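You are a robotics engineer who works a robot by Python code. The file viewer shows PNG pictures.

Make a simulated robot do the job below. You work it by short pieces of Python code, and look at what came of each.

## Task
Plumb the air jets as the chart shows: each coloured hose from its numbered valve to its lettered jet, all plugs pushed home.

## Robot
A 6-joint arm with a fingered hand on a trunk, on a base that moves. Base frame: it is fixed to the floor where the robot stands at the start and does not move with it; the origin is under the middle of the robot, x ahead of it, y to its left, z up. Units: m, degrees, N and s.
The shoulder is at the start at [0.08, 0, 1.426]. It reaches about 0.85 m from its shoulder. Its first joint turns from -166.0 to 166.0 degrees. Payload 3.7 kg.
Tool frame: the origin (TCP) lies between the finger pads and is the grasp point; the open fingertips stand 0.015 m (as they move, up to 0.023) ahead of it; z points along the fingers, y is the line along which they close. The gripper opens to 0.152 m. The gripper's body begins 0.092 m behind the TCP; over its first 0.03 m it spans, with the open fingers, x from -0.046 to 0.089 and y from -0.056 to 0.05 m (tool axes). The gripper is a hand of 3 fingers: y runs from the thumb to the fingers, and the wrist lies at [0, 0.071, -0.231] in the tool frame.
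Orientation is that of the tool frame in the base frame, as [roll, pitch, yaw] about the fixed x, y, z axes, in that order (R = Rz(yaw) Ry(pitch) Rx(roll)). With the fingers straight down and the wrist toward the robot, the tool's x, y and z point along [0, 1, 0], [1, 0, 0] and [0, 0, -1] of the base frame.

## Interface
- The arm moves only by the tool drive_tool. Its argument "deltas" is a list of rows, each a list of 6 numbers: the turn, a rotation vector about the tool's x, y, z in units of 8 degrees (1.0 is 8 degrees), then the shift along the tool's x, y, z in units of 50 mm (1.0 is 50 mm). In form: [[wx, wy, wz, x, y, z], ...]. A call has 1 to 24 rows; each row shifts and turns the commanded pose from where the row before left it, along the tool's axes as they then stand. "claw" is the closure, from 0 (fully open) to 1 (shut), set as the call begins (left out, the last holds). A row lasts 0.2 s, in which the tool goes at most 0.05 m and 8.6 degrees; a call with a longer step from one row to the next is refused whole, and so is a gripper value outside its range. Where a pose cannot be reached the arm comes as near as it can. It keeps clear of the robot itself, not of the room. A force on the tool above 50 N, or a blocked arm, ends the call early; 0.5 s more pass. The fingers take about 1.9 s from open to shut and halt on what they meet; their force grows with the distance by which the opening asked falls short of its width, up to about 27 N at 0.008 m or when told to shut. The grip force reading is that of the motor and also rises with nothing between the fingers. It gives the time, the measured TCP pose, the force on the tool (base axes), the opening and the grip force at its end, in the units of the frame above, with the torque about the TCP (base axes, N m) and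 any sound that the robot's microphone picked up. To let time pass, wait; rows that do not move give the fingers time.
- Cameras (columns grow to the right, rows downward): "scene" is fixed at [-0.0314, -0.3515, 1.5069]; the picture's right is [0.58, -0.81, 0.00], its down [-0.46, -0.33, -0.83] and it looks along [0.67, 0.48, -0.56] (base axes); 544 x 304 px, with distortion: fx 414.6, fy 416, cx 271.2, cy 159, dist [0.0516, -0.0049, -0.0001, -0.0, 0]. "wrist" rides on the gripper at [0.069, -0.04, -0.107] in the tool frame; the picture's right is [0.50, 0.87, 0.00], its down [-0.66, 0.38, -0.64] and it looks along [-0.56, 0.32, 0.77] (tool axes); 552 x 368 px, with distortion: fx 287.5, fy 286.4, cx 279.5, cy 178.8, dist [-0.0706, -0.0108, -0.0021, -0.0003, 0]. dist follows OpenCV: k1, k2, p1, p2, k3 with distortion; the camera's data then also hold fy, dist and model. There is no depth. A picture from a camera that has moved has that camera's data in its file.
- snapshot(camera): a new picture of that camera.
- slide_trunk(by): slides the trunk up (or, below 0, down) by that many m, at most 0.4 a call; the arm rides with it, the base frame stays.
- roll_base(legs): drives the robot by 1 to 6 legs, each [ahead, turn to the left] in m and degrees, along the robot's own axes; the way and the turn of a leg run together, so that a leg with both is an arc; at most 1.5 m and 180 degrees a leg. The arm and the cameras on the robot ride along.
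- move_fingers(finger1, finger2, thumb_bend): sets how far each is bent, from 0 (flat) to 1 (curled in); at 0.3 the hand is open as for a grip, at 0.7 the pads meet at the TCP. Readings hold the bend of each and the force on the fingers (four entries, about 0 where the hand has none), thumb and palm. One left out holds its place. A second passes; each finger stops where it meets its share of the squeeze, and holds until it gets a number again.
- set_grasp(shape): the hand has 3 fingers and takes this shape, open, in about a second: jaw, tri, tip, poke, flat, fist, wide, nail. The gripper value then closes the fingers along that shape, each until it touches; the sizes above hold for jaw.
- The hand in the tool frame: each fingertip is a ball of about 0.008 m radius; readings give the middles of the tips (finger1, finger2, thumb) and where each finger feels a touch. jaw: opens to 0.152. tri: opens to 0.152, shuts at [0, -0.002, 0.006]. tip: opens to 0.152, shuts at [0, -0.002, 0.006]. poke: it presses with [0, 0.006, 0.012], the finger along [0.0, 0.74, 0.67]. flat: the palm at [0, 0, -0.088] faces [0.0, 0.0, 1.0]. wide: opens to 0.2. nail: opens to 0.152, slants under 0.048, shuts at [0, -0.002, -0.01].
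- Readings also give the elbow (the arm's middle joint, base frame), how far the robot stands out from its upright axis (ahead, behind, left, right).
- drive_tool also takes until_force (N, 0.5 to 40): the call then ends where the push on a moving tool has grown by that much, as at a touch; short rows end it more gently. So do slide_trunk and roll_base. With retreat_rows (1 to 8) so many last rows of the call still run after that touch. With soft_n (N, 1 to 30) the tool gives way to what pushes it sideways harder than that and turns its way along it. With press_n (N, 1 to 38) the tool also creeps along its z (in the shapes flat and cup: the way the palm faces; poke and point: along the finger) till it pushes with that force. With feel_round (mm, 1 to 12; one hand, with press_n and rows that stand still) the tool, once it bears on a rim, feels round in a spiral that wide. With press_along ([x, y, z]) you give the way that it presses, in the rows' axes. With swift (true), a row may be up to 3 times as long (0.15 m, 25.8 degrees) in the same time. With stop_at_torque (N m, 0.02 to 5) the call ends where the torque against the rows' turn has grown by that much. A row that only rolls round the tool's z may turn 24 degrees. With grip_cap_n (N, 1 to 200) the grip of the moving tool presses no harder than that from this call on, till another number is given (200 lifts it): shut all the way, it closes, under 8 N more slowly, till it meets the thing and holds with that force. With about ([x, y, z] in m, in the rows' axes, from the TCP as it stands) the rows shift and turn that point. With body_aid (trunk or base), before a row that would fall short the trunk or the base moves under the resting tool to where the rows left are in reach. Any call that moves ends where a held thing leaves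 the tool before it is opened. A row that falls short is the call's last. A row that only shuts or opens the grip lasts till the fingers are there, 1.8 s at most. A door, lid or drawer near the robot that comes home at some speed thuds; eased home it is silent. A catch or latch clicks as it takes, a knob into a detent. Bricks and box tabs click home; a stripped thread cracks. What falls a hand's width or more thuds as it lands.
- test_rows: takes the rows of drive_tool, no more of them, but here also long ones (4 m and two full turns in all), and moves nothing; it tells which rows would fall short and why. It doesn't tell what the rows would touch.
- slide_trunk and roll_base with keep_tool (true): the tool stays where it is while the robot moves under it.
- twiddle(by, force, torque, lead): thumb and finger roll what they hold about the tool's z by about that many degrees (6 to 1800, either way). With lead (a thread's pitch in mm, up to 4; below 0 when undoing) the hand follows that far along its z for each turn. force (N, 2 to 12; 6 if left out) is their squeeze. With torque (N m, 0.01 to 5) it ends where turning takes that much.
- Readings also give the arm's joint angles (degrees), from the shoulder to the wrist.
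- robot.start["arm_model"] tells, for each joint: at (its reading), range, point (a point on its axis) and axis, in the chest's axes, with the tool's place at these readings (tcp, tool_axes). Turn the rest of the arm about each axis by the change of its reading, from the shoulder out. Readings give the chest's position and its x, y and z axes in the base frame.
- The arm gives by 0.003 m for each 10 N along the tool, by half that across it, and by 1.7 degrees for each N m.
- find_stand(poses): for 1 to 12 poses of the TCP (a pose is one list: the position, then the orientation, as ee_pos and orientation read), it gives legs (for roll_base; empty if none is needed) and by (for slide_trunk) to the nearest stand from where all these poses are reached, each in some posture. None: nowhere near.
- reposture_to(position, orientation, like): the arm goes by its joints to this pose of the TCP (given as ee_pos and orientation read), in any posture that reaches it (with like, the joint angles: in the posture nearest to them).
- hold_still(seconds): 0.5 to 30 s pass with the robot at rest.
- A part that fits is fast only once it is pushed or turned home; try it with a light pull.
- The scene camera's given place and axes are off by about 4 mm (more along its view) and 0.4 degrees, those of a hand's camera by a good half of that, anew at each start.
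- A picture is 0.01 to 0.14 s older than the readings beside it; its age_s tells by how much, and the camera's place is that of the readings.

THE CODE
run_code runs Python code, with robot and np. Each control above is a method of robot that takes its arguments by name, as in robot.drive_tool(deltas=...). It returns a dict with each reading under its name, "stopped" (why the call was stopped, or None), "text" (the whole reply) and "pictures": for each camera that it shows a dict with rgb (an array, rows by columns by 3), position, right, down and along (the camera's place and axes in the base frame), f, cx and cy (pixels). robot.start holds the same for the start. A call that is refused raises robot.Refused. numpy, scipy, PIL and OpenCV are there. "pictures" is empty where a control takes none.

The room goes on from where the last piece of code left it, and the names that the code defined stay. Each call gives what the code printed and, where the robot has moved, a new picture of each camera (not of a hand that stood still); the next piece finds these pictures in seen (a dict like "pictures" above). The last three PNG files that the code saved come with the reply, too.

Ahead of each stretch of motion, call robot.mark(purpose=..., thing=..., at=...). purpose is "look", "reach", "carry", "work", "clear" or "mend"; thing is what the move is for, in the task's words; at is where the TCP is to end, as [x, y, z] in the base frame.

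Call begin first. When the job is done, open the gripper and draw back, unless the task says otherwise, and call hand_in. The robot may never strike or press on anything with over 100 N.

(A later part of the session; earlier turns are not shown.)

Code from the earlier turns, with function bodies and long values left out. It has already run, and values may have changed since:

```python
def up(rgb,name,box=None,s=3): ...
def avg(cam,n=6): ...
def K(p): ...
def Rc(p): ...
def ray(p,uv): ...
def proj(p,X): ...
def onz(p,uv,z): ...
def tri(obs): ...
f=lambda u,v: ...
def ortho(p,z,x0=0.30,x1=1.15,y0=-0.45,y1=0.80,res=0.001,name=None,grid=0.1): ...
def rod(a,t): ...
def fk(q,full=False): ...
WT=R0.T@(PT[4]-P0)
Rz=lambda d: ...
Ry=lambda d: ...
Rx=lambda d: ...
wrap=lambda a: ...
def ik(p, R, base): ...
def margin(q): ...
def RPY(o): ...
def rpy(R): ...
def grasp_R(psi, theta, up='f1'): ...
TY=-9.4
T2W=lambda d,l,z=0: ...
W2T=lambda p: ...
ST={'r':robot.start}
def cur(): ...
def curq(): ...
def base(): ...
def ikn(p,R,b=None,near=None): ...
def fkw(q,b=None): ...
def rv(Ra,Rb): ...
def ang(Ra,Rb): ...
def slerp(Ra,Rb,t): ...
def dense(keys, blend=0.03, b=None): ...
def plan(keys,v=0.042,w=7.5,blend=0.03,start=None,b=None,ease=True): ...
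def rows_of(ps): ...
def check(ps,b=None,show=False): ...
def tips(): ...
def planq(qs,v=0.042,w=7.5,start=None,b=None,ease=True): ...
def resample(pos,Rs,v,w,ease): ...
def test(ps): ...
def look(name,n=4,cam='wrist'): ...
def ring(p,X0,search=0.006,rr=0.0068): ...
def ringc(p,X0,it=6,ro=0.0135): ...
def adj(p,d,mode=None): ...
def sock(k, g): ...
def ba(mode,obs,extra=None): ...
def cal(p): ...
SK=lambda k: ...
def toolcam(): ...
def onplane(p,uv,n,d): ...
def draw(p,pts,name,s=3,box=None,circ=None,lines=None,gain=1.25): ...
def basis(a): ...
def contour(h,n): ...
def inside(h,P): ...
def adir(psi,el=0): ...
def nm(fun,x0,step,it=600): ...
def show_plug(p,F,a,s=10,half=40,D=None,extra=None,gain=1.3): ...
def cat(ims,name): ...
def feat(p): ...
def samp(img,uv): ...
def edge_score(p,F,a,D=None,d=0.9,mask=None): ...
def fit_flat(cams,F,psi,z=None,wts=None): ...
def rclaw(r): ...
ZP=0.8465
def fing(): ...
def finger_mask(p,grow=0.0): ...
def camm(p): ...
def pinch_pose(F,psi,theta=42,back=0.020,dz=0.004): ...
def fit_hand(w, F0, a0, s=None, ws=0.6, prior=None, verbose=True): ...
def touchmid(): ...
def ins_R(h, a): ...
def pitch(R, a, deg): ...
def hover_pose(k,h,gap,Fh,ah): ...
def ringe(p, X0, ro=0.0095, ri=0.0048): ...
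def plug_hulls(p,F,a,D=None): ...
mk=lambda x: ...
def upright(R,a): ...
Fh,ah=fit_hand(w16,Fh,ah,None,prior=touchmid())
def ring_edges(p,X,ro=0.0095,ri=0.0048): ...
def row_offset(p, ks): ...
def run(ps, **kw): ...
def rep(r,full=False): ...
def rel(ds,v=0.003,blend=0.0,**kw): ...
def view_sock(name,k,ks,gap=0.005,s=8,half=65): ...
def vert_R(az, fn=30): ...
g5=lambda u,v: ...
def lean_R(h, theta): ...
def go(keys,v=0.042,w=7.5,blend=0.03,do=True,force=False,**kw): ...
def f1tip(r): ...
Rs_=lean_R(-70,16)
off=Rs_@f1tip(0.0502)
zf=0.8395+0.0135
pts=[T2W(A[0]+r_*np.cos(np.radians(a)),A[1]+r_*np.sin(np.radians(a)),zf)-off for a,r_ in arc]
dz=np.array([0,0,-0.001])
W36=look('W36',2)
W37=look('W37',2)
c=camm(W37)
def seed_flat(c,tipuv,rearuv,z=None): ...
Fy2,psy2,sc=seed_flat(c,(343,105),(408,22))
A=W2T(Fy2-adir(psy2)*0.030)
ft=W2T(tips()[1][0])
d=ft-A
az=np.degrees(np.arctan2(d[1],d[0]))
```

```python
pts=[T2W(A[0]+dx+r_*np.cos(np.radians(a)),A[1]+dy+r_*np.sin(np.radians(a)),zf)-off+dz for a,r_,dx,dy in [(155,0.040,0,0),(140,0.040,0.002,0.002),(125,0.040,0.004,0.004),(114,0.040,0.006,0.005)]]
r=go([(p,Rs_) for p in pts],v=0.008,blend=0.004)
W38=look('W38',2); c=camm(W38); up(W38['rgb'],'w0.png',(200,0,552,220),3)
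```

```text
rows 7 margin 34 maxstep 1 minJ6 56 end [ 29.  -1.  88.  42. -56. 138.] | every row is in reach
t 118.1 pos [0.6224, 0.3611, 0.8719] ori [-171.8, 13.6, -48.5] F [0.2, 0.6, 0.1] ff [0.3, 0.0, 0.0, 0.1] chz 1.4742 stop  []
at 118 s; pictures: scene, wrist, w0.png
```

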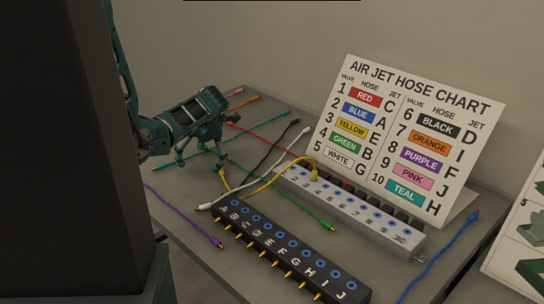

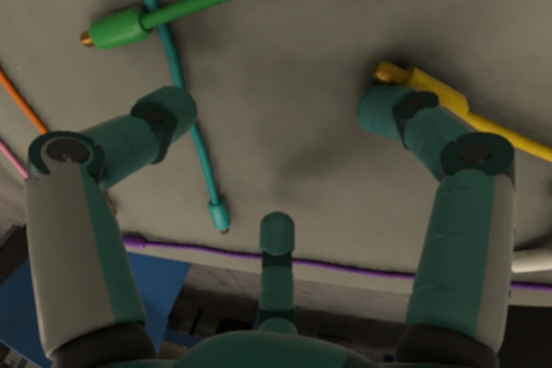

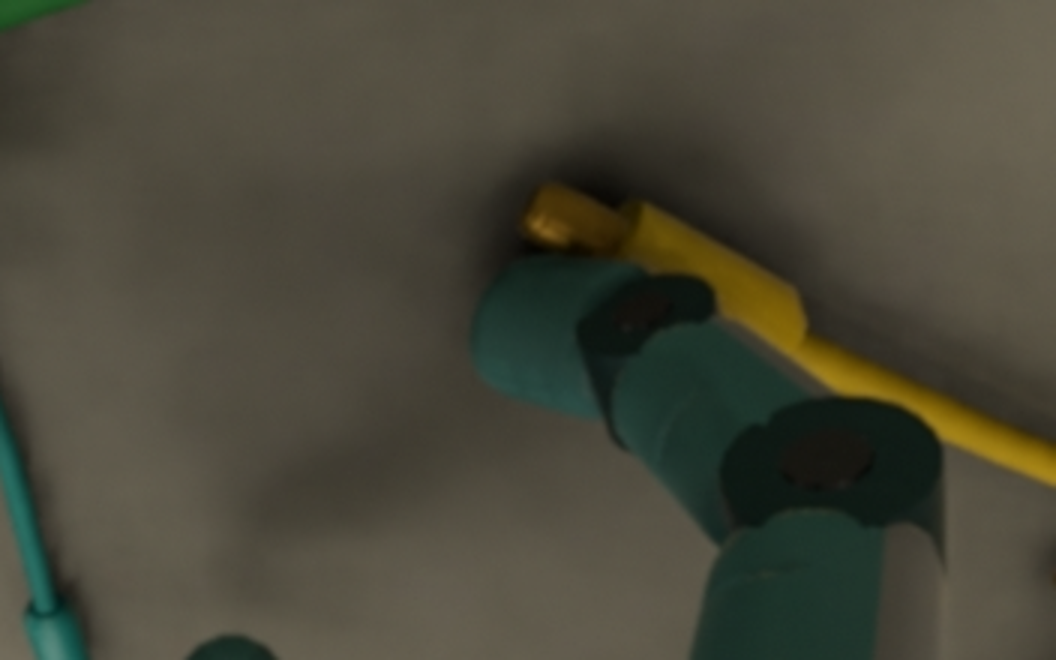

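```python
Fy2,psy2,sc=seed_flat(c,(377,72),(466,110)); print(W2T(Fy2),psy2-TY,sc)
THP=38
def pinch_pose(F,psi,theta=None,back=0.0215,dz=0.003):
    R=grasp_R(psi,theta or THP,'f1'); G=F-adir(psi)*back+[0,0,dz]; off=Rz(30)@np.array([-0.008,0,0.006])
    return G-R@off,R
def hover_of(F,psi,theta=None,h=0.022):
    pg,Rg=pinch_pose(F,psi,theta); return pg+[0,0,h]-adir(psi)*0.010,Rg
ph,Rg=hover_of(Fy2,psy2); p0,R0c=ST['cmd']
robot.mark(purpose='reach',thing='yellow hose, free plug',at=list(map(float,pinch_pose(Fy2,psy2)[0])))
ps=go([(p0+[-0.004,0,0.03],R0c),((p0+ph)/2+[0,0,0.07],None),(ph+[0,0,0.02],Rg),(ph,Rg)],do=False,blend=0.04); check(ps,show=True)
```

```text
[0.5829 0.4036 0.8465] 57.71902249589967 1.9321691322949461
rows 22 margin 9 maxstep 11 minJ6 56 end [  56.   -0.   80.   37. -103.  -23.] | every row is in reach
[[  29.   -1.   88.   42.  -56.  138.]
 [  29.   -2.   94.   39.  -59.  142.]
 [  28.   -2.   97.   37.  -63.  140.]
 [  26.   -2.   99.   35.  -66.  136.]
 [  25.   -2.  101.   34.  -68.  131.]
 [  24.   -2.  103.   33.  -71.  125.]
 [  24.   -3.  104.   33.  -74.  120.]
 [  24.   -3.  106.   32.  -76.  113.]
 [  24.   -4.  107.   32.  -79.  107.]
 [  24.   -5.  108.   33.  -81.   99.]
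 [  25.   -5.  109.   34.  -84.   92.]
 [  27.   -6.  110.   35.  -86.   83.]
 [  28.   -7.  110.   36.  -88.   74.]
 [  31.   -8.  109.   37.  -91.   65.]
 [  34.   -8.  109.   38.  -93.   55.]
 [  37.   -8.  107.   39.  -95.   45.]
 [  40.   -8.  105.   39.  -98.   34.]
 [  44.   -8.  103.   40. -100.   23.]
 [  47.   -7.   99.   40. -102.   12.]
 [  51.   -5.   95.   39. -104.    1.]
 [  54.   -3.   91.   38. -106.  -11.]
 [  56.   -1.   84.   37. -106.  -21.]
 [  56.   -0.   80.   37. -103.  -23.]]
at 118 s; pictures: scene, wrist
```

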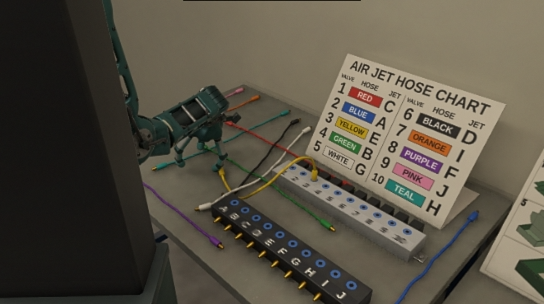

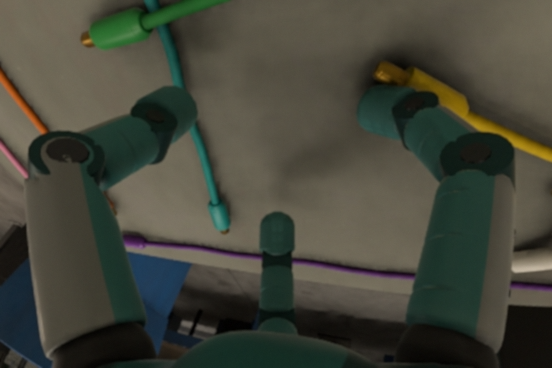

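```python
SEATED={'3':'yellow'}
def hand_spheres(r):
    S=[]
    for fn in ('f1','f2','th'):
        e=Rz({'f1':30,'f2':150,'th':-90}[fn])@[1,0,0]
        ch=[(e*r+[0,0,0.007],0.0095),(e*(0.022+0.68*r)+[0,0,-0.011],0.010),(e*(0.048+0.36*r)+[0,0,-0.042],0.012),(e*0.04+[0,0,-0.09],0.013)]
        for (a,ra),(b,rb) in zip(ch[:-1],ch[1:]):
            for u in (0,.33,.66): S.append((fn,a+(b-a)*u,ra+(rb-ra)*u))
        S.append(('palm',e*0.035+[0,0,-0.1],0.018))
    S+=[('palm',np.array([0,0,-0.125]),0.045),('cam',np.array([0.074,-0.041,-0.11]),0.024),('flange',np.array([0,0.0256,-0.177]),0.04),('wrist',WT,0.055)]
    return [s[0] for s in S],np.array([s[1] for s in S]),np.array([s[2] for s in S])
def boxd(P,lo,hi):
    d=np.maximum(np.array(lo)-P,P-np.array(hi)); return np.linalg.norm(np.maximum(d,0),axis=1)+np.minimum(d.max(1),0)
def clearance(ps,r=0.024,b=None,skip=()):
    names,C,Rr=hand_spheres(r); out={}; b=b or base()
    cn=Rz(-11.4); ct=np.radians(29.4); CA=np.array([cn@[np.sin(ct),0,np.cos(ct)],cn@[0,1,0],cn@[np.cos(ct),0,-np.sin(ct)]]); C0=np.array([0.763,-0.256,0.84])
    for p,R in ps:
        P=C@R.T+p; nn=list(names); rr=Rr; q=ikn(p,R,b)
        if q is not None:
            pt=fk(q,True)[3]@Rz(b[2]).T+[b[0],b[1],b[3]]; P=np.vstack([P,pt[2],pt[3],(pt[3]+pt[4])/2]); nn+=['elbow','fore','fore']; rr=np.r_[Rr,0.065,0.05,0.05]
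        T=P@Rz(-TY).T
        D={'table':boxd(T,(0.348,-0.8,0.81),(1.0,0.785,0.8395)),'jets':np.minimum(boxd(T,(0.452,-0.126,0.8),(0.517,0.272,0.8755)),boxd(T,(0.43,-0.1,0.8),(0.46,0.246,0.862))),'valves':boxd(T,(0.654,-0.126,0.8),(0.745,0.273,0.8755)),'chart':boxd((P-C0)@CA.T,(0,0,0),(0.305,0.42,0.01)),'wall':1.0-T[:,0]}
        for k in SEATED:
            if k in skip: continue
            X=SK(k); d=np.hypot(np.hypot(P[:,0]-X[0],P[:,1]-X[1]),np.maximum(P[:,2]-(X[2]+0.024),0))-0.007; D['plugs']=np.minimum(D.get('plugs',9),d)
        for k,d in D.items():
            d=d-rr; i=d.argmin()
            if k not in out or d[i]<out[k][0]: out[k]=(d[i],nn[i])
    return {k:(round(v[0]*1e3),v[1]) for k,v in out.items() if v[0]<0.04}
def go(keys,v=0.042,w=7.5,blend=0.03,do=True,force=False,r=0.024,skip=(),minclear=-3,**kw):
    ps=plan(keys,v=v,w=w,blend=blend,start=ST['cmd']); c=check(ps); t=test(ps).split('\n')[0]; cl=clearance(ps[1:],r,skip=skip); print(c,'|',t,'|',cl)
    if not do: return ps
    if not force and (not t.startswith('every') or any(x[0]<minclear for x in cl.values())): raise RuntimeError('path not safe')
    return run(ps,**kw)
print(clearance([pinch_pose(Fy2,psy2,42)]),clearance([pinch_pose(Fy2,psy2,38)]))
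ph,Rg=hover_of(Fy2,psy2,40)
r=go([(p0+[-0.004,0,0.03],R0c),((p0+ph)/2+[0,0,0.07],None),(ph+[0,0,0.02],Rg),(ph,Rg)],blend=0.04,claw=rclaw(0.023))
W39=look('W39'); c=camm(W39); Fy3,psy3,sc=fit_flat([c],Fy2,psy2); print(W2T(Fy3),psy3-TY,sc)
cat([show_plug(c,Fy3,adir(psy3),6,60),c['rgb']],'a.png')
```

```text
{'table': (-3, 'f2'), 'jets': (32, 'palm')} {'table': (-3, 'f2'), 'jets': (23, 'palm')}
rows 22 margin 8 maxstep 11 minJ6 56 end [  55.   -0.   81.   36. -104.  -21.] | every row is in reach | {'table': (19, 'f2')}
t 123.2 pos [0.6193, 0.2802, 0.8805] ori [148.9, -41.4, 90.3] F [0.3, -1.2, 0.8] ff [0.1, 0.0, 0.0, 0.0] chz 1.4742 stop  []
[0.5804 0.406  0.8465] 59.80811341512664 2.389546739695483
at 123 s; pictures: scene, wrist, a.png
```

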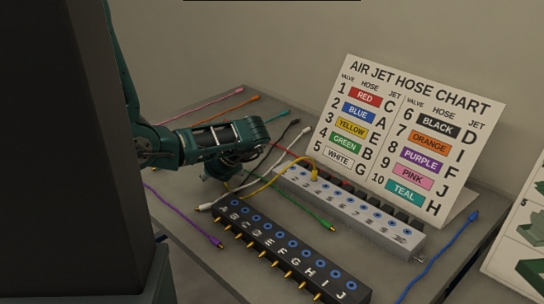

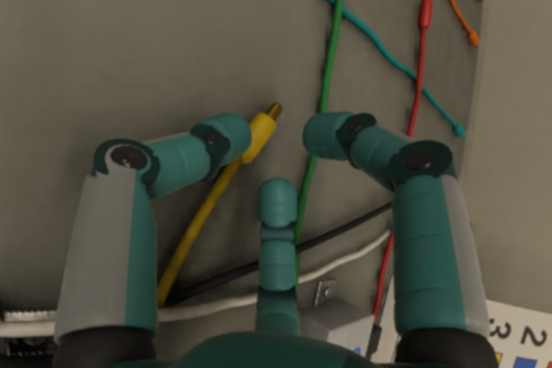

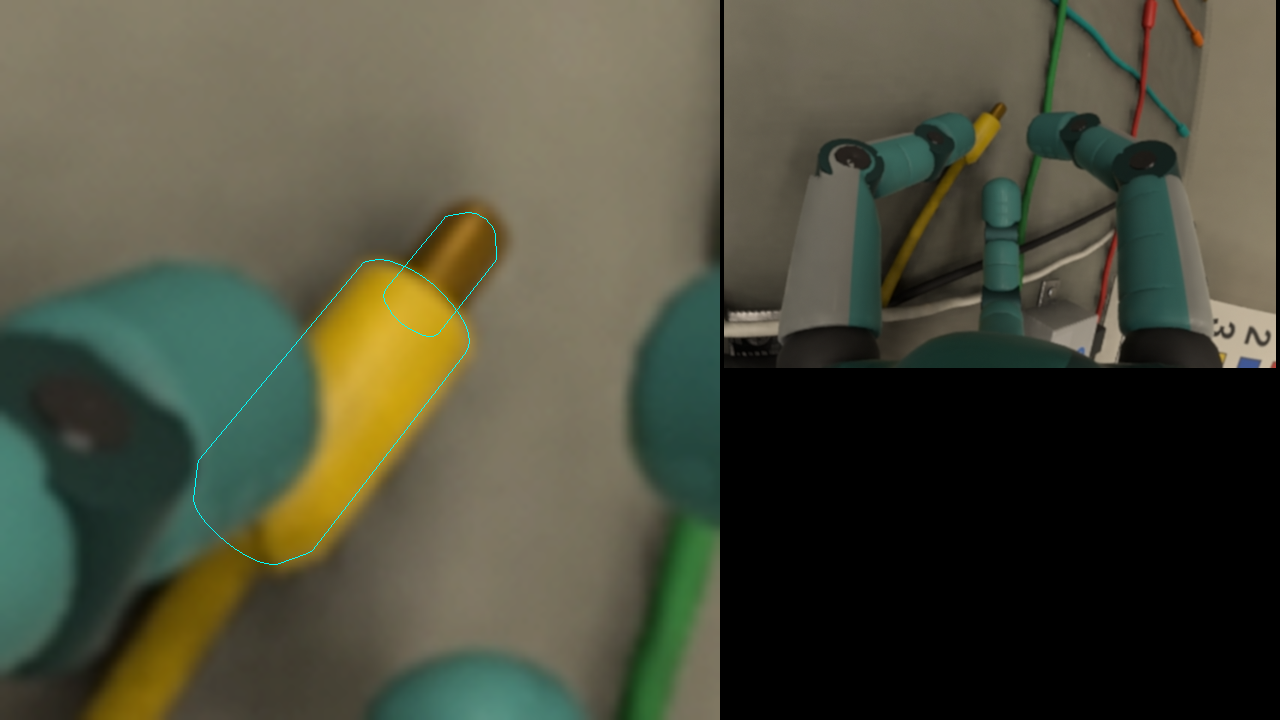

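```python
pg,Rg=pinch_pose(Fy3,psy3,40)
r=go([(pg+[0,0,0.010],Rg),(pg+[0,0,-0.005],Rg)],v=0.006,blend=0.004,minclear=-12,until_force=2.5); fing(); print(tips()[1],ST['cmd'][0])
W40=look('W40',2); c=camm(W40); Fy4,psy4,sc=fit_flat([c],Fy3,psy3); print(W2T(Fy4),psy4-TY,sc); t=tips()[1]; mid=(t[1]+t[2])/2; print('mid rel plug (along,lateral)',(mid-Fy4)@adir(psy4),(mid-Fy4)@adir(psy4+90))
ims=[show_plug(c,Fy4,adir(psy4),6,60)]
def still(n,d=(0,0,0),m=2,**kw):
    p,R=ST['cmd']; ps=[(p+np.array(d)*min(i/m,1),R) for i in range(n+1)]; return run(ps,**kw)
r=still(6,(0,0,-0.002),claw=0.92); fing(); print(tips()[1])
W41=look('W41',2); c=camm(W41); ims.append(show_plug(c,Fy4,adir(psy4),6,60)); cat(ims,'a.png')
```

```text
rows 7 margin 11 maxstep 2 minJ6 98 end [ 53.   3.  71.  35. -98. -25.] | every row is in reach | {'table': (-8, 'f2'), 'jets': (23, 'palm')}
t 125.1 pos [0.6257, 0.2909, 0.8624] ori [149.2, -41.6, 92.0] F [-0.3, -1.0, 0.4] ff [0.1, 0.0, 0.6, 0.1] chz 1.4741 stop stopped in row 7: the force on the tool changed by as much a []
bend [0.62, 0.63, 0.63] ff [0.1, 0.0, 0.1, 0.1, 0.6, 0.1] tips [[0.0196, 0.0133, 0.006], [-0.0201, 0.0115, 0.006], [-0.0002, -0.0232, 0.0068]] touch [None, None, [-0.0058, -0.0243, 0.0154]] gf 0.1 w 0.0289
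[[0.6397 0.305  0.8767]
 [0.6392 0.2758 0.8496]
 [0.6089 0.3019 0.849 ]] [0.6256 0.2896 0.8624]
[0.5813 0.4068 0.8465] 62.28869499398674 2.4074138241558933
mid rel plug (along,lateral) -0.02352945710635203 0.002115931563892149
t 126.8 pos [0.6267, 0.2909, 0.8607] ori [149.0, -41.6, 92.3] F [0.6, 0.0, 0.9] ff [0.0, 3.5, 3.5, 0.0] chz 1.4752 stop  ['mean force: [0.09, -0.29, 0.03]']
bend [0.71, 0.67, 0.67] ff [0.0, 3.5, 0.0, 0.1, 3.5, 0.0] tips [[0.0084, 0.0049, 0.0027], [-0.0131, 0.0069, 0.0062], [-0.0001, -0.015, 0.0064]] touch [None, [-0.0112, 0.0012, 0.0069], [-0.004, -0.0112, 0.0085]] gf 3.9 w 0.0133
[[0.632  0.2973 0.8664]
 [0.6361 0.2826 0.8507]
 [0.6168 0.2992 0.8508]]
at 127 s; pictures: scene, wrist, a.png
```

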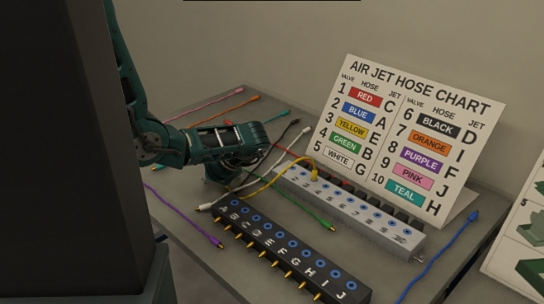

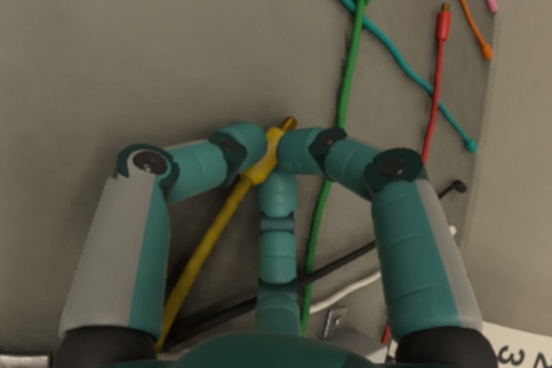

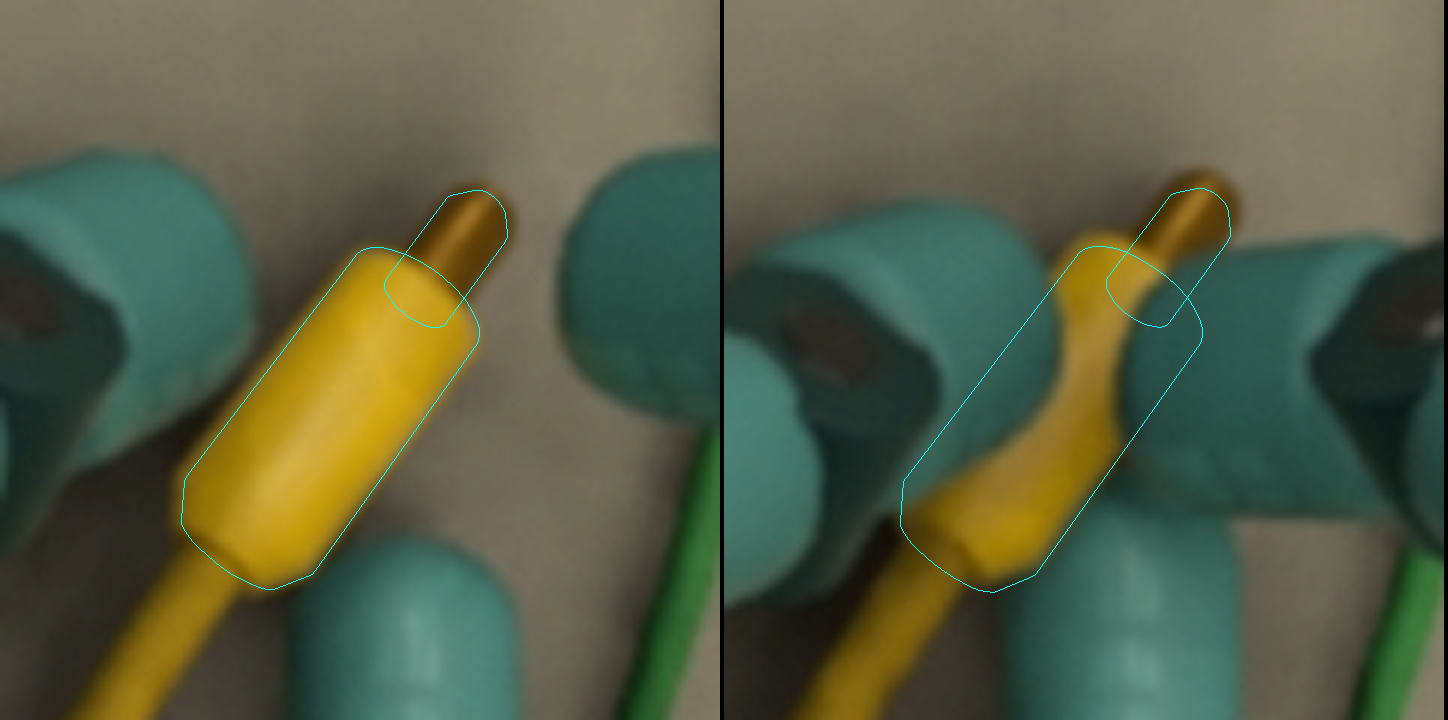

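```python
robot.mark(purpose='carry',thing='yellow hose to jet E',at=list(map(float,SK('E')+[0,0,0.05])))
p0,R0c=ST['cmd']
r=go([(p0+[0,0,0.05]+adir(psy4)*0.0,R0c)],v=0.014,force=True,claw=0.935); fing()
W42=look('W42',3); c=camm(W42); pe,Re=cur(); a0=Re.T@adir(psy4); m=touchmid()
Fh,ah=fit_hand(c,m+a0*0.021,a0,None,prior=m); print(Fh,ah,'back',(Fh-m)@ah,'theta',np.degrees(np.arccos(ah[2])))
cat([show_plug(c,pe+Re@Fh,Re@ah,7,55),c['rgb']],'a.png')
```

```text
rows 5 margin 6 maxstep 4 minJ6 99 end [  53.   -0.   87.   37. -109.  -17.] | every row is in reach | {'table': (5, 'f2'), 'jets': (35, 'palm')}
t 128.3 pos [0.6253, 0.2889, 0.9035] ori [149.2, -41.5, 92.1] F [-0.4, 0.1, 0.1] ff [0.2, 0.0, 0.0, 0.0] chz 1.4752 stop stopped in row 5: the held thing left the tool; the commande []
bend [0.68, 0.68, 0.67] ff [0.2, 0.0, 0.0, 0.1, 0.0, 0.0] tips [[0.0108, 0.0059, 0.006], [-0.0106, 0.0061, 0.0061], [-0.0006, -0.0121, 0.0061]] touch None gf 0.2 w 0.0098
Traceback (most recent call last):
  File "code71", line 5, in <module>
    W42=look('W42',3); c=camm(W42); pe,Re=cur(); a0=Re.T@adir(psy4); m=touchmid()
                                                                       ~~~~~~~~^^
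  File "code33", line 21, in touchmid
    t=ST['r']['touch']; return (np.array(t[1])+np.array(t[2]))/2
      ~~~~~~~^^^^^^^^^
KeyError: 'touch'
at 128 s; pictures: scene, wrist
```

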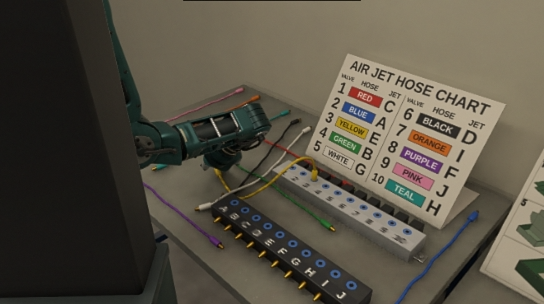

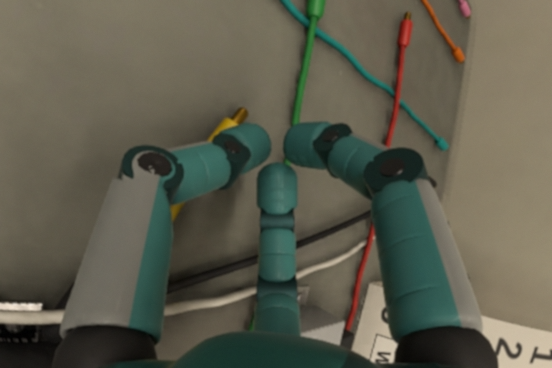

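```python
robot.mark(purpose='mend',thing='yellow hose, free plug',at=list(map(float,pg)))
ph,Rg=hover_of(Fy4,psy4,40,h=0.018)
r=go([(ph,Rg)],v=0.008,claw=rclaw(0.023))
c=camm(look('W43',3)); Fy3,psy3,sc=fit_flat([c],Fy4,psy4); print(W2T(Fy3),psy3-TY,sc)
cat([show_plug(c,Fy3,adir(psy3),6,60),c['rgb']],'a.png')
```

```text
rows 5 margin 8 maxstep 2 minJ6 105 end [  55.    2.   77.   34. -105.  -25.] | every row is in reach | {'table': (15, 'f2')}
t 129.7 pos [0.6203, 0.2821, 0.8778] ori [149.1, -41.8, 94.2] F [0.1, -0.2, -0.9] ff [0.0, 0.0, 0.0, 0.0] chz 1.4752 stop  []
[0.5776 0.414  0.8465] 63.93321655864159 2.40851182046426
at 130 s; pictures: scene, wrist, a.png
```

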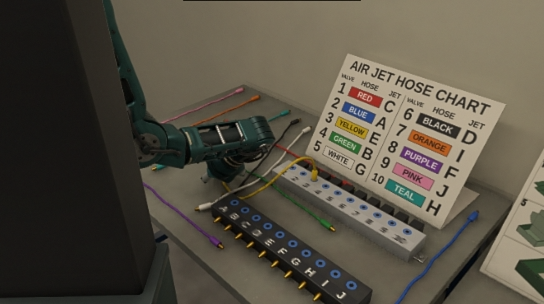

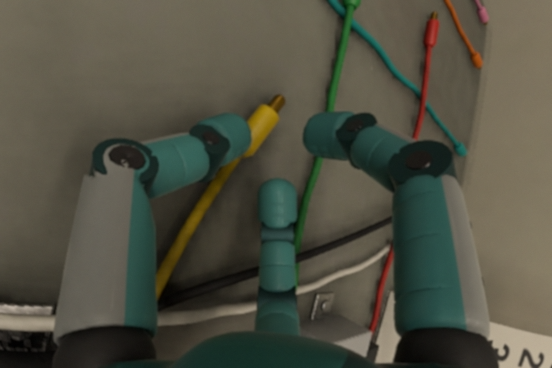

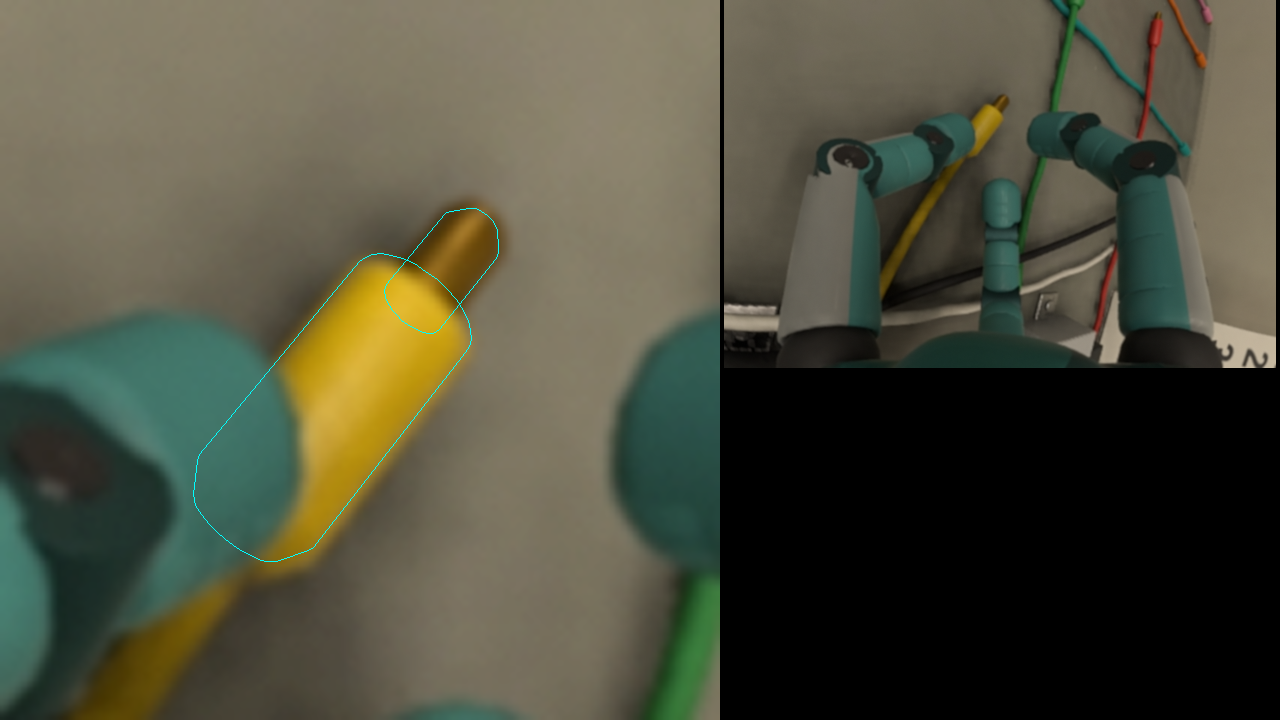

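```python
def grab(F,psi,theta=40,claw=0.94,back=0.0215,pic=True):
    pg,Rg=pinch_pose(F,psi,theta,back)
    r=go([(pg+[0,0,0.010],Rg),(pg+[0,0,-0.005],Rg)],v=0.006,blend=0.004,minclear=-12,until_force=2.5)
    c=camm(look('low',2)); F2,psi2,sc=fit_flat([c],F,psi); t=tips()[1]; mid=(t[1]+t[2])/2
    al,la=(mid-F2)@adir(psi2),(mid-F2)@adir(psi2+90); print('tips z',t[1:,2],'mid along/lateral mm',round(al*1e3,1),round(la*1e3,1),'dpsi',round(psi2-psi,1),round(sc,2))
    ims=[show_plug(c,F2,adir(psi2),5,55)]
    d=np.array([0,0,-0.002])
    if sc>1.7 and abs(la)<0.005 and abs(al+back+0.002)<0.005: d=d-0.7*la*adir(psi2+90)-0.7*(al+back+0.002)*adir(psi2)
    r=still(7,d,claw=claw); fing()
    c=camm(look('shut',2)); ims.append(show_plug(c,F2,adir(psi2),5,55)); cat(ims,'g.png'); return F2,psi2
def inhand(name,a0w=None,F0=None,a0=None,n=3,s=None):
    c=camm(look(name,n)); pe,Re=cur(); m=touchmid()
    if a0 is None: a0=Re.T@a0w; F0=m+a0*0.021
    Fh,ah=fit_hand(c,F0,a0,s,prior=m,verbose=False); print('Fh',Fh,'ah',ah,'back',round((Fh-m)@ah,4),'theta',round(np.degrees(np.arccos(ah[2])),1),'world',Re@ah)
    return c,Fh,ah
Fy4,psy4=grab(Fy3,psy3)
robot.mark(purpose='carry',thing='yellow hose to jet E',at=list(map(float,SK('E')+[0,0,0.05])))
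p0,R0c=ST['cmd']; r=go([(p0+[0,0,0.05],R0c)],v=0.014,force=True); fing()
c,Fh,ah=inhand('W44',adir(psy4)); pe,Re=cur(); cat([show_plug(c,pe+Re@Fh,Re@ah,7,55),c['rgb']],'a.png')
```

```text
rows 7 margin 10 maxstep 2 minJ6 99 end [ 51.   5.  69.  34. -99. -27.] | every row is in reach | {'table': (-8, 'f2'), 'jets': (26, 'palm')}
t 131.5 pos [0.6253, 0.2974, 0.8632] ori [149.1, -41.8, 96.3] F [1.0, -0.4, 1.1] ff [0.1, 0.0, 0.7, 0.0] chz 1.4746 stop stopped in row 6: the force on the tool changed by as much a []
tips z [0.8498 0.8501] mid along/lateral mm -20.9 1.3 dpsi 2.3 2.31
t 133.4 pos [0.626, 0.2925, 0.8612] ori [148.9, -41.7, 96.2] F [-0.8, -1.4, 2.1] ff [0.0, 17.4, 17.0, 0.0] chz 1.474 stop  ['mean force: [-0.2, -0.02, 1.62]']
bend [0.75, 0.69, 0.66] ff [0.0, 17.4, 0.0, 0.0, 17.0, 0.0] tips [[0.0001, 0.0005, -0.0013], [-0.0101, 0.0056, 0.0037], [-0.0002, -0.0123, 0.0037]] touch [None, [-0.0095, 0.0012, 0.0082], [-0.0026, -0.0079, 0.0053]] gf 18.7 w 0.0141
rows 5 margin 4 maxstep 4 minJ6 101 end [  52.    2.   85.   36. -111.  -19.] | every row is in reach | {'table': (6, 'f2'), 'jets': (37, 'palm')}
t 135.1 pos [0.6251, 0.295, 0.9093] ori [149.1, -41.5, 96.1] F [0.3, 0.4, 1.3] ff [0.0, 0.0, 0.0, 0.0] chz 1.474 stop stopped in row 5: the held thing left the tool; the commande []
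bend [0.71, 0.71, 0.67] ff [0.0, 0.0, 0.0, 0.0, 0.0, 0.0] tips [[0.0069, 0.0045, 0.003], [-0.0071, 0.0039, 0.0044], [-0.0006, -0.0087, 0.0039]] touch None gf 6.9 w 0.0104
Traceback (most recent call last):
  File "code73", line 20, in <module>
    c,Fh,ah=inhand('W44',adir(psy4)); pe,Re=cur(); cat([show_plug(c,pe+Re@Fh,Re@ah,7,55),c['rgb']],'a.png')
            ~~~~~~^^^^^^^^^^^^^^^^^^
  File "code73", line 13, in inhand
    c=camm(look(name,n)); pe,Re=cur(); m=touchmid()
                                         ~~~~~~~~^^
  File "code33", line 21, in touchmid
    t=ST['r']['touch']; return (np.array(t[1])+np.array(t[2]))/2
      ~~~~~~~^^^^^^^^^
KeyError: 'touch'
at 135 s; pictures: scene, wrist, g.png
```

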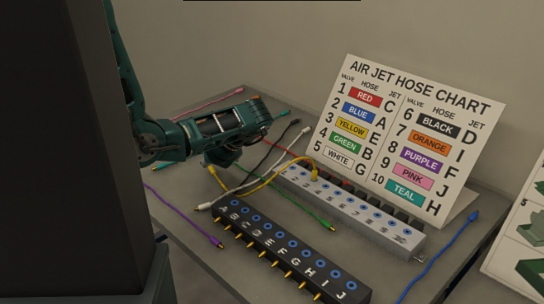

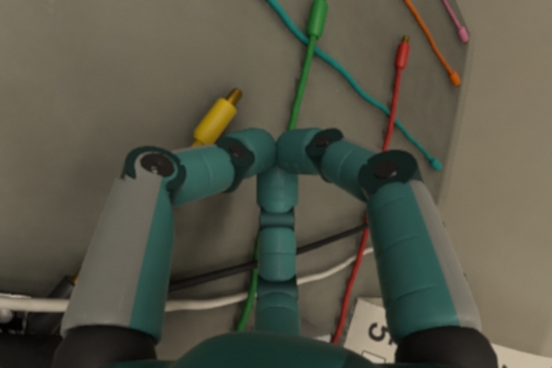

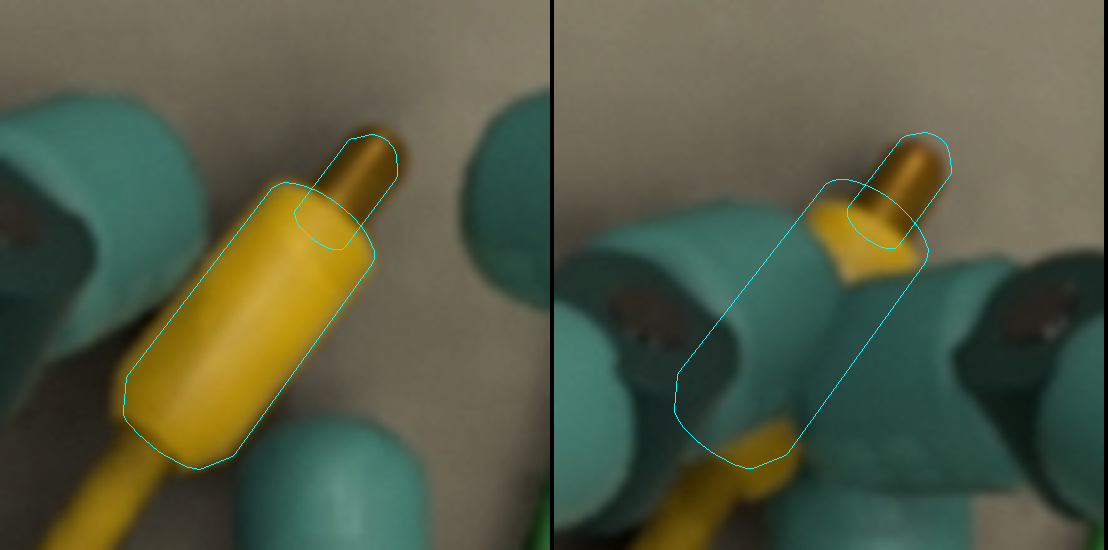

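```python
c=camm(look('W44',3)); Fy4,psy4,sc=seed_flat(c,(238,91),(198,141)); print(W2T(Fy4),psy4-TY,sc)
robot.mark(purpose='mend',thing='yellow hose, free plug',at=list(map(float,pinch_pose(Fy4,psy4,40)[0])))
ph,Rg=hover_of(Fy4,psy4,40,h=0.018)
r=go([(ph,Rg)],v=0.010,claw=rclaw(0.023),grip_cap_n=5)
c=camm(look('W45',3)); Fy3,psy3,sc=fit_flat([c],Fy4,psy4); print(W2T(Fy3),psy3-TY,sc)
cat([show_plug(c,Fy3,adir(psy3),6,60),c['rgb']],'a.png')
```

```text
[0.5682 0.4292 0.8465] 71.29170836272944 2.454022226959937
rows 5 margin 5 maxstep 3 minJ6 107 end [  50.    5.   74.   32. -107.  -29.] | every row is in reach | {'table': (15, 'f2')}
t 136.4 pos [0.6169, 0.303, 0.878] ori [149.1, -41.7, 103.4] F [0.9, 0.3, -0.7] ff [0.0, 0.0, 0.0, 0.1] chz 1.474 stop  []
[0.5699 0.431  0.8465] 68.95735495017705 2.366179250630055
at 136 s; pictures: scene, wrist, a.png
```

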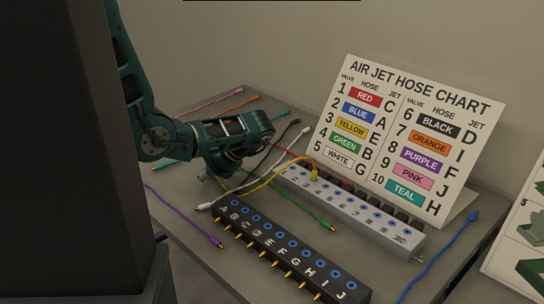

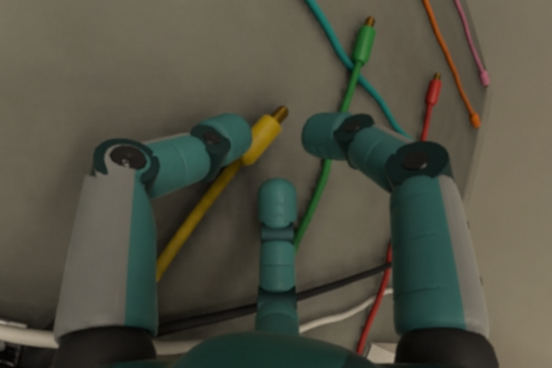

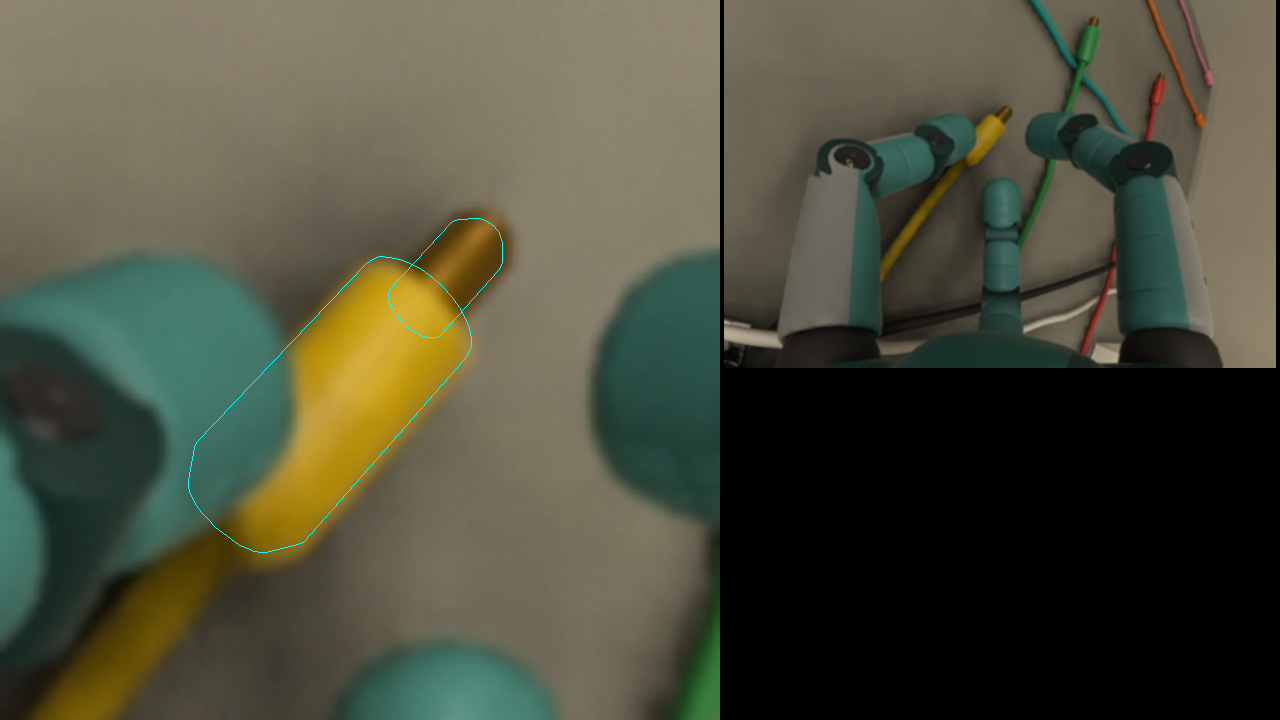

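```python
Fy4,psy4=grab(Fy3,psy3,claw=0.93)
r=rep(robot.hold_still(seconds=0.5)); fing()
```

```text
rows 7 margin 8 maxstep 2 minJ6 100 end [  48.    6.   67.   33. -100.  -29.] | every row is in reach | {'table': (-8, 'f2'), 'jets': (33, 'palm')}
t 138.3 pos [0.6204, 0.3139, 0.8618] ori [149.1, -41.8, 101.4] F [1.1, -0.7, 1.0] ff [0.1, 0.0, 0.9, 0.1] chz 1.474 stop stopped in row 7: the force on the tool changed by as much a []
tips z [0.8499 0.849 ] mid along/lateral mm -21.7 1.1 dpsi 2.0 2.3
t 139.7 pos [0.622, 0.3114, 0.8586] ori [149.1, -41.8, 101.4] F [0.0, -0.1, -0.3] ff [0.1, 2.1, 2.3, 0.0] chz 1.474 stop  ['mean force: [-0.06, -0.15, 0.01]']
bend [0.7, 0.66, 0.66] ff [0.1, 2.1, 0.1, 0.0, 2.3, 0.0] tips [[0.0075, 0.0049, 0.0046], [-0.0139, 0.0075, 0.006], [-0.0006, -0.0137, 0.0059]] touch [None, [-0.012, 0.0019, 0.0071], [-0.0039, -0.0086, 0.0069]] gf 3.2 w 0.0143
t 140.2 pos [0.622, 0.3114, 0.8586] ori [149.1, -41.8, 101.4] F [-0.2, 0.9, -0.4] ff [0.0, 2.2, 2.3, 0.1] chz 1.474 stop  ['mean force: [0.29, 0.39, 0.06]']
bend [0.7, 0.66, 0.67] ff [0.0, 2.2, 0.0, 0.1, 2.3, 0.1] tips [[0.0075, 0.0049, 0.0046], [-0.0139, 0.0075, 0.006], [-0.0006, -0.0137, 0.0059]] touch [None, [-0.012, 0.0017, 0.0069], [-0.0043, -0.0088, 0.0066]] gf 2.9 w 0.0139
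at 140 s; pictures: scene, wrist, g.png
```

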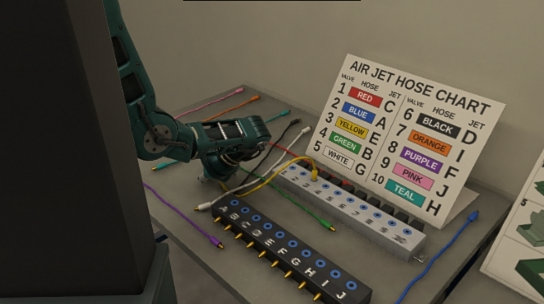

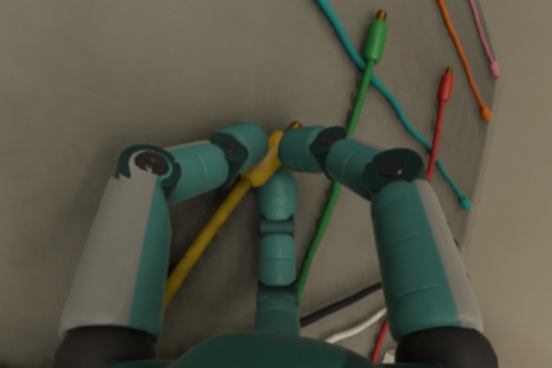

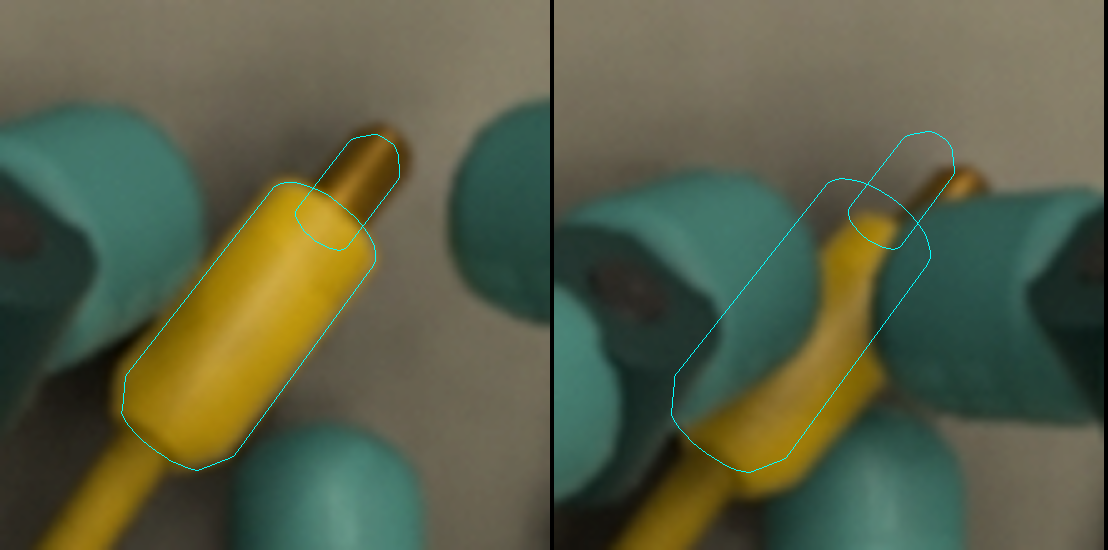

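```python
robot.mark(purpose='carry',thing='yellow hose to jet E',at=list(map(float,SK('E')+[0,0,0.05])))
p0,R0c=ST['cmd']; r=go([(p0+[0,0,0.045],R0c)],v=0.014,force=True,grip_cap_n=9); fing()
c,Fh,ah=inhand('W46',adir(psy4)); pe,Re=cur(); cat([show_plug(c,pe+Re@Fh,Re@ah,7,55),c['rgb']],'a.png')
for h in (120,150,165,180,195):
    p,R=hover_pose('E',h,0.012,Fh,ah); print(h,ikn(p,R),ikn(SK('E')+[0,0,0.03],vert_R(h)),clearance([(p-[0,0,0.018],R)]))
```

```text
rows 5 margin 4 maxstep 4 minJ6 101 end [  49.    3.   82.   35. -111.  -22.] | every row is in reach | {'table': (3, 'f2')}
t 141.5 pos [0.6222, 0.3108, 0.8899] ori [149.1, -41.8, 101.4] F [0.2, -1.1, -0.4] ff [0.0, 0.0, 0.1, 0.1] chz 1.475 stop stopped in row 5: the held thing left the tool; the commande []
bend [0.67, 0.67, 0.67] ff [0.0, 0.0, 0.1, 0.1, 0.1, 0.1] tips [[0.0117, 0.0075, 0.0058], [-0.0125, 0.0075, 0.0066], [-0.0006, -0.0137, 0.0059]] touch None gf 0.1 w 0.0105
Traceback (most recent call last):
  File "code76", line 4, in <module>
    c,Fh,ah=inhand('W46',adir(psy4)); pe,Re=cur(); cat([show_plug(c,pe+Re@Fh,Re@ah,7,55),c['rgb']],'a.png')
            ~~~~~~^^^^^^^^^^^^^^^^^^
  File "code73", line 13, in inhand
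    c=camm(look(name,n)); pe,Re=cur(); m=touchmid()
                                         ~~~~~~~~^^
  File "code33", line 21, in touchmid
    t=ST['r']['touch']; return (np.array(t[1])+np.array(t[2]))/2
      ~~~~~~~^^^^^^^^^
KeyError: 'touch'
at 142 s; pictures: scene, wrist
```

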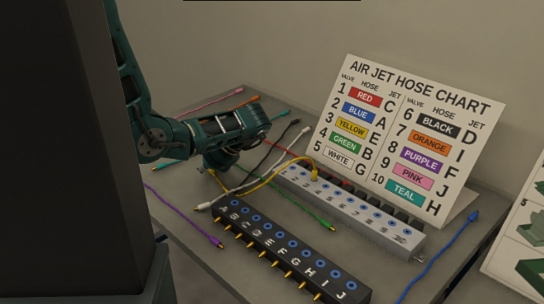

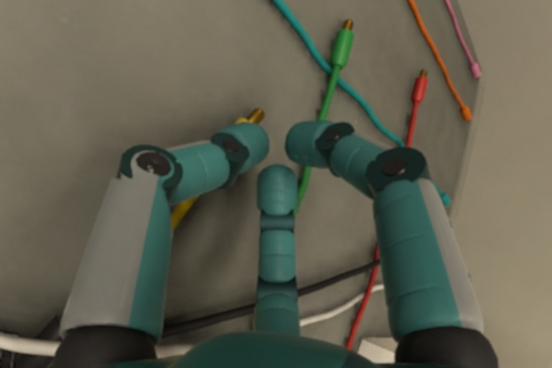

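```python
robot.mark(purpose='mend',thing='yellow hose, free plug',at=list(map(float,pinch_pose(Fy4,psy4,40)[0])))
ph,Rg=hover_of(Fy4,psy4,40,h=0.016)
r=go([(ph,Rg)],v=0.005,claw=rclaw(0.023),grip_cap_n=9)
c=camm(look('W47',3)); Fy3,psy3,sc=fit_flat([c],Fy4,psy4); print(W2T(Fy3),psy3-TY,sc)
cat([show_plug(c,Fy3,adir(psy3),6,60),c['rgb']],'a.png')
if sc>2.0:
    Fy4,psy4=grab(Fy3,psy3,claw=0.93)
    r=rep(robot.hold_still(seconds=0.5)); fing()
```

```text
rows 5 margin 7 maxstep 1 minJ6 107 end [  51.    5.   74.   32. -107.  -30.] | every row is in reach | {'table': (13, 'f2')}
t 142.9 pos [0.6145, 0.3032, 0.875] ori [149.2, -41.8, 103.1] F [-0.6, -0.2, 0.5] ff [0.1, 0.1, 0.0, 0.0] chz 1.475 stop  []
[0.5667 0.4355 0.8465] 69.2100191617402 2.4163832343063882
rows 7 margin 9 maxstep 2 minJ6 100 end [  48.    6.   68.   33. -100.  -29.] | every row is in reach | {'table': (-8, 'f2'), 'jets': (36, 'palm')}
t 144.8 pos [0.62, 0.3169, 0.8616] ori [149.1, -41.5, 101.7] F [0.3, 0.2, 1.1] ff [0.0, 0.0, 0.8, 0.0] chz 1.475 stop stopped in row 7: the force on the tool changed by as much a []
tips z [0.8488 0.8496] mid along/lateral mm -23.5 0.7 dpsi 1.7 2.32
t 146.6 pos [0.6198, 0.3166, 0.8608] ori [149.0, -41.5, 101.8] F [0.7, -0.3, -0.2] ff [0.0, 5.4, 5.3, 0.1] chz 1.475 stop  ['mean force: [0.18, -0.27, -0.08]']
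bend [0.72, 0.67, 0.66] ff [0.0, 5.4, 0.0, 0.0, 5.3, 0.1] tips [[0.0063, 0.0024, 0.0019], [-0.0125, 0.0065, 0.0061], [0.0002, -0.0141, 0.0056]] touch [None, [-0.0103, 0.002, 0.0068], [-0.0043, -0.0086, 0.0064]] gf 6.2 w 0.0133
t 147.2 pos [0.6199, 0.3166, 0.8608] ori [149.0, -41.5, 101.8] F [0.3, 1.4, -0.3] ff [0.2, 6.1, 6.0, 0.0] chz 1.475 stop  ['mean force: [-0.38, -0.03, -0.16]']
bend [0.72, 0.67, 0.66] ff [0.2, 6.1, 0.1, 0.0, 6.0, 0.0] tips [[0.0057, 0.0019, -0.0001], [-0.0125, 0.0065, 0.0061], [0.0006, -0.014, 0.0048]] touch [None, [-0.01, 0.0008, 0.0068], [-0.0042, -0.0085, 0.0073]] gf 7.6 w 0.0138
at 147 s; pictures: scene, wrist, a.png, g.png
```

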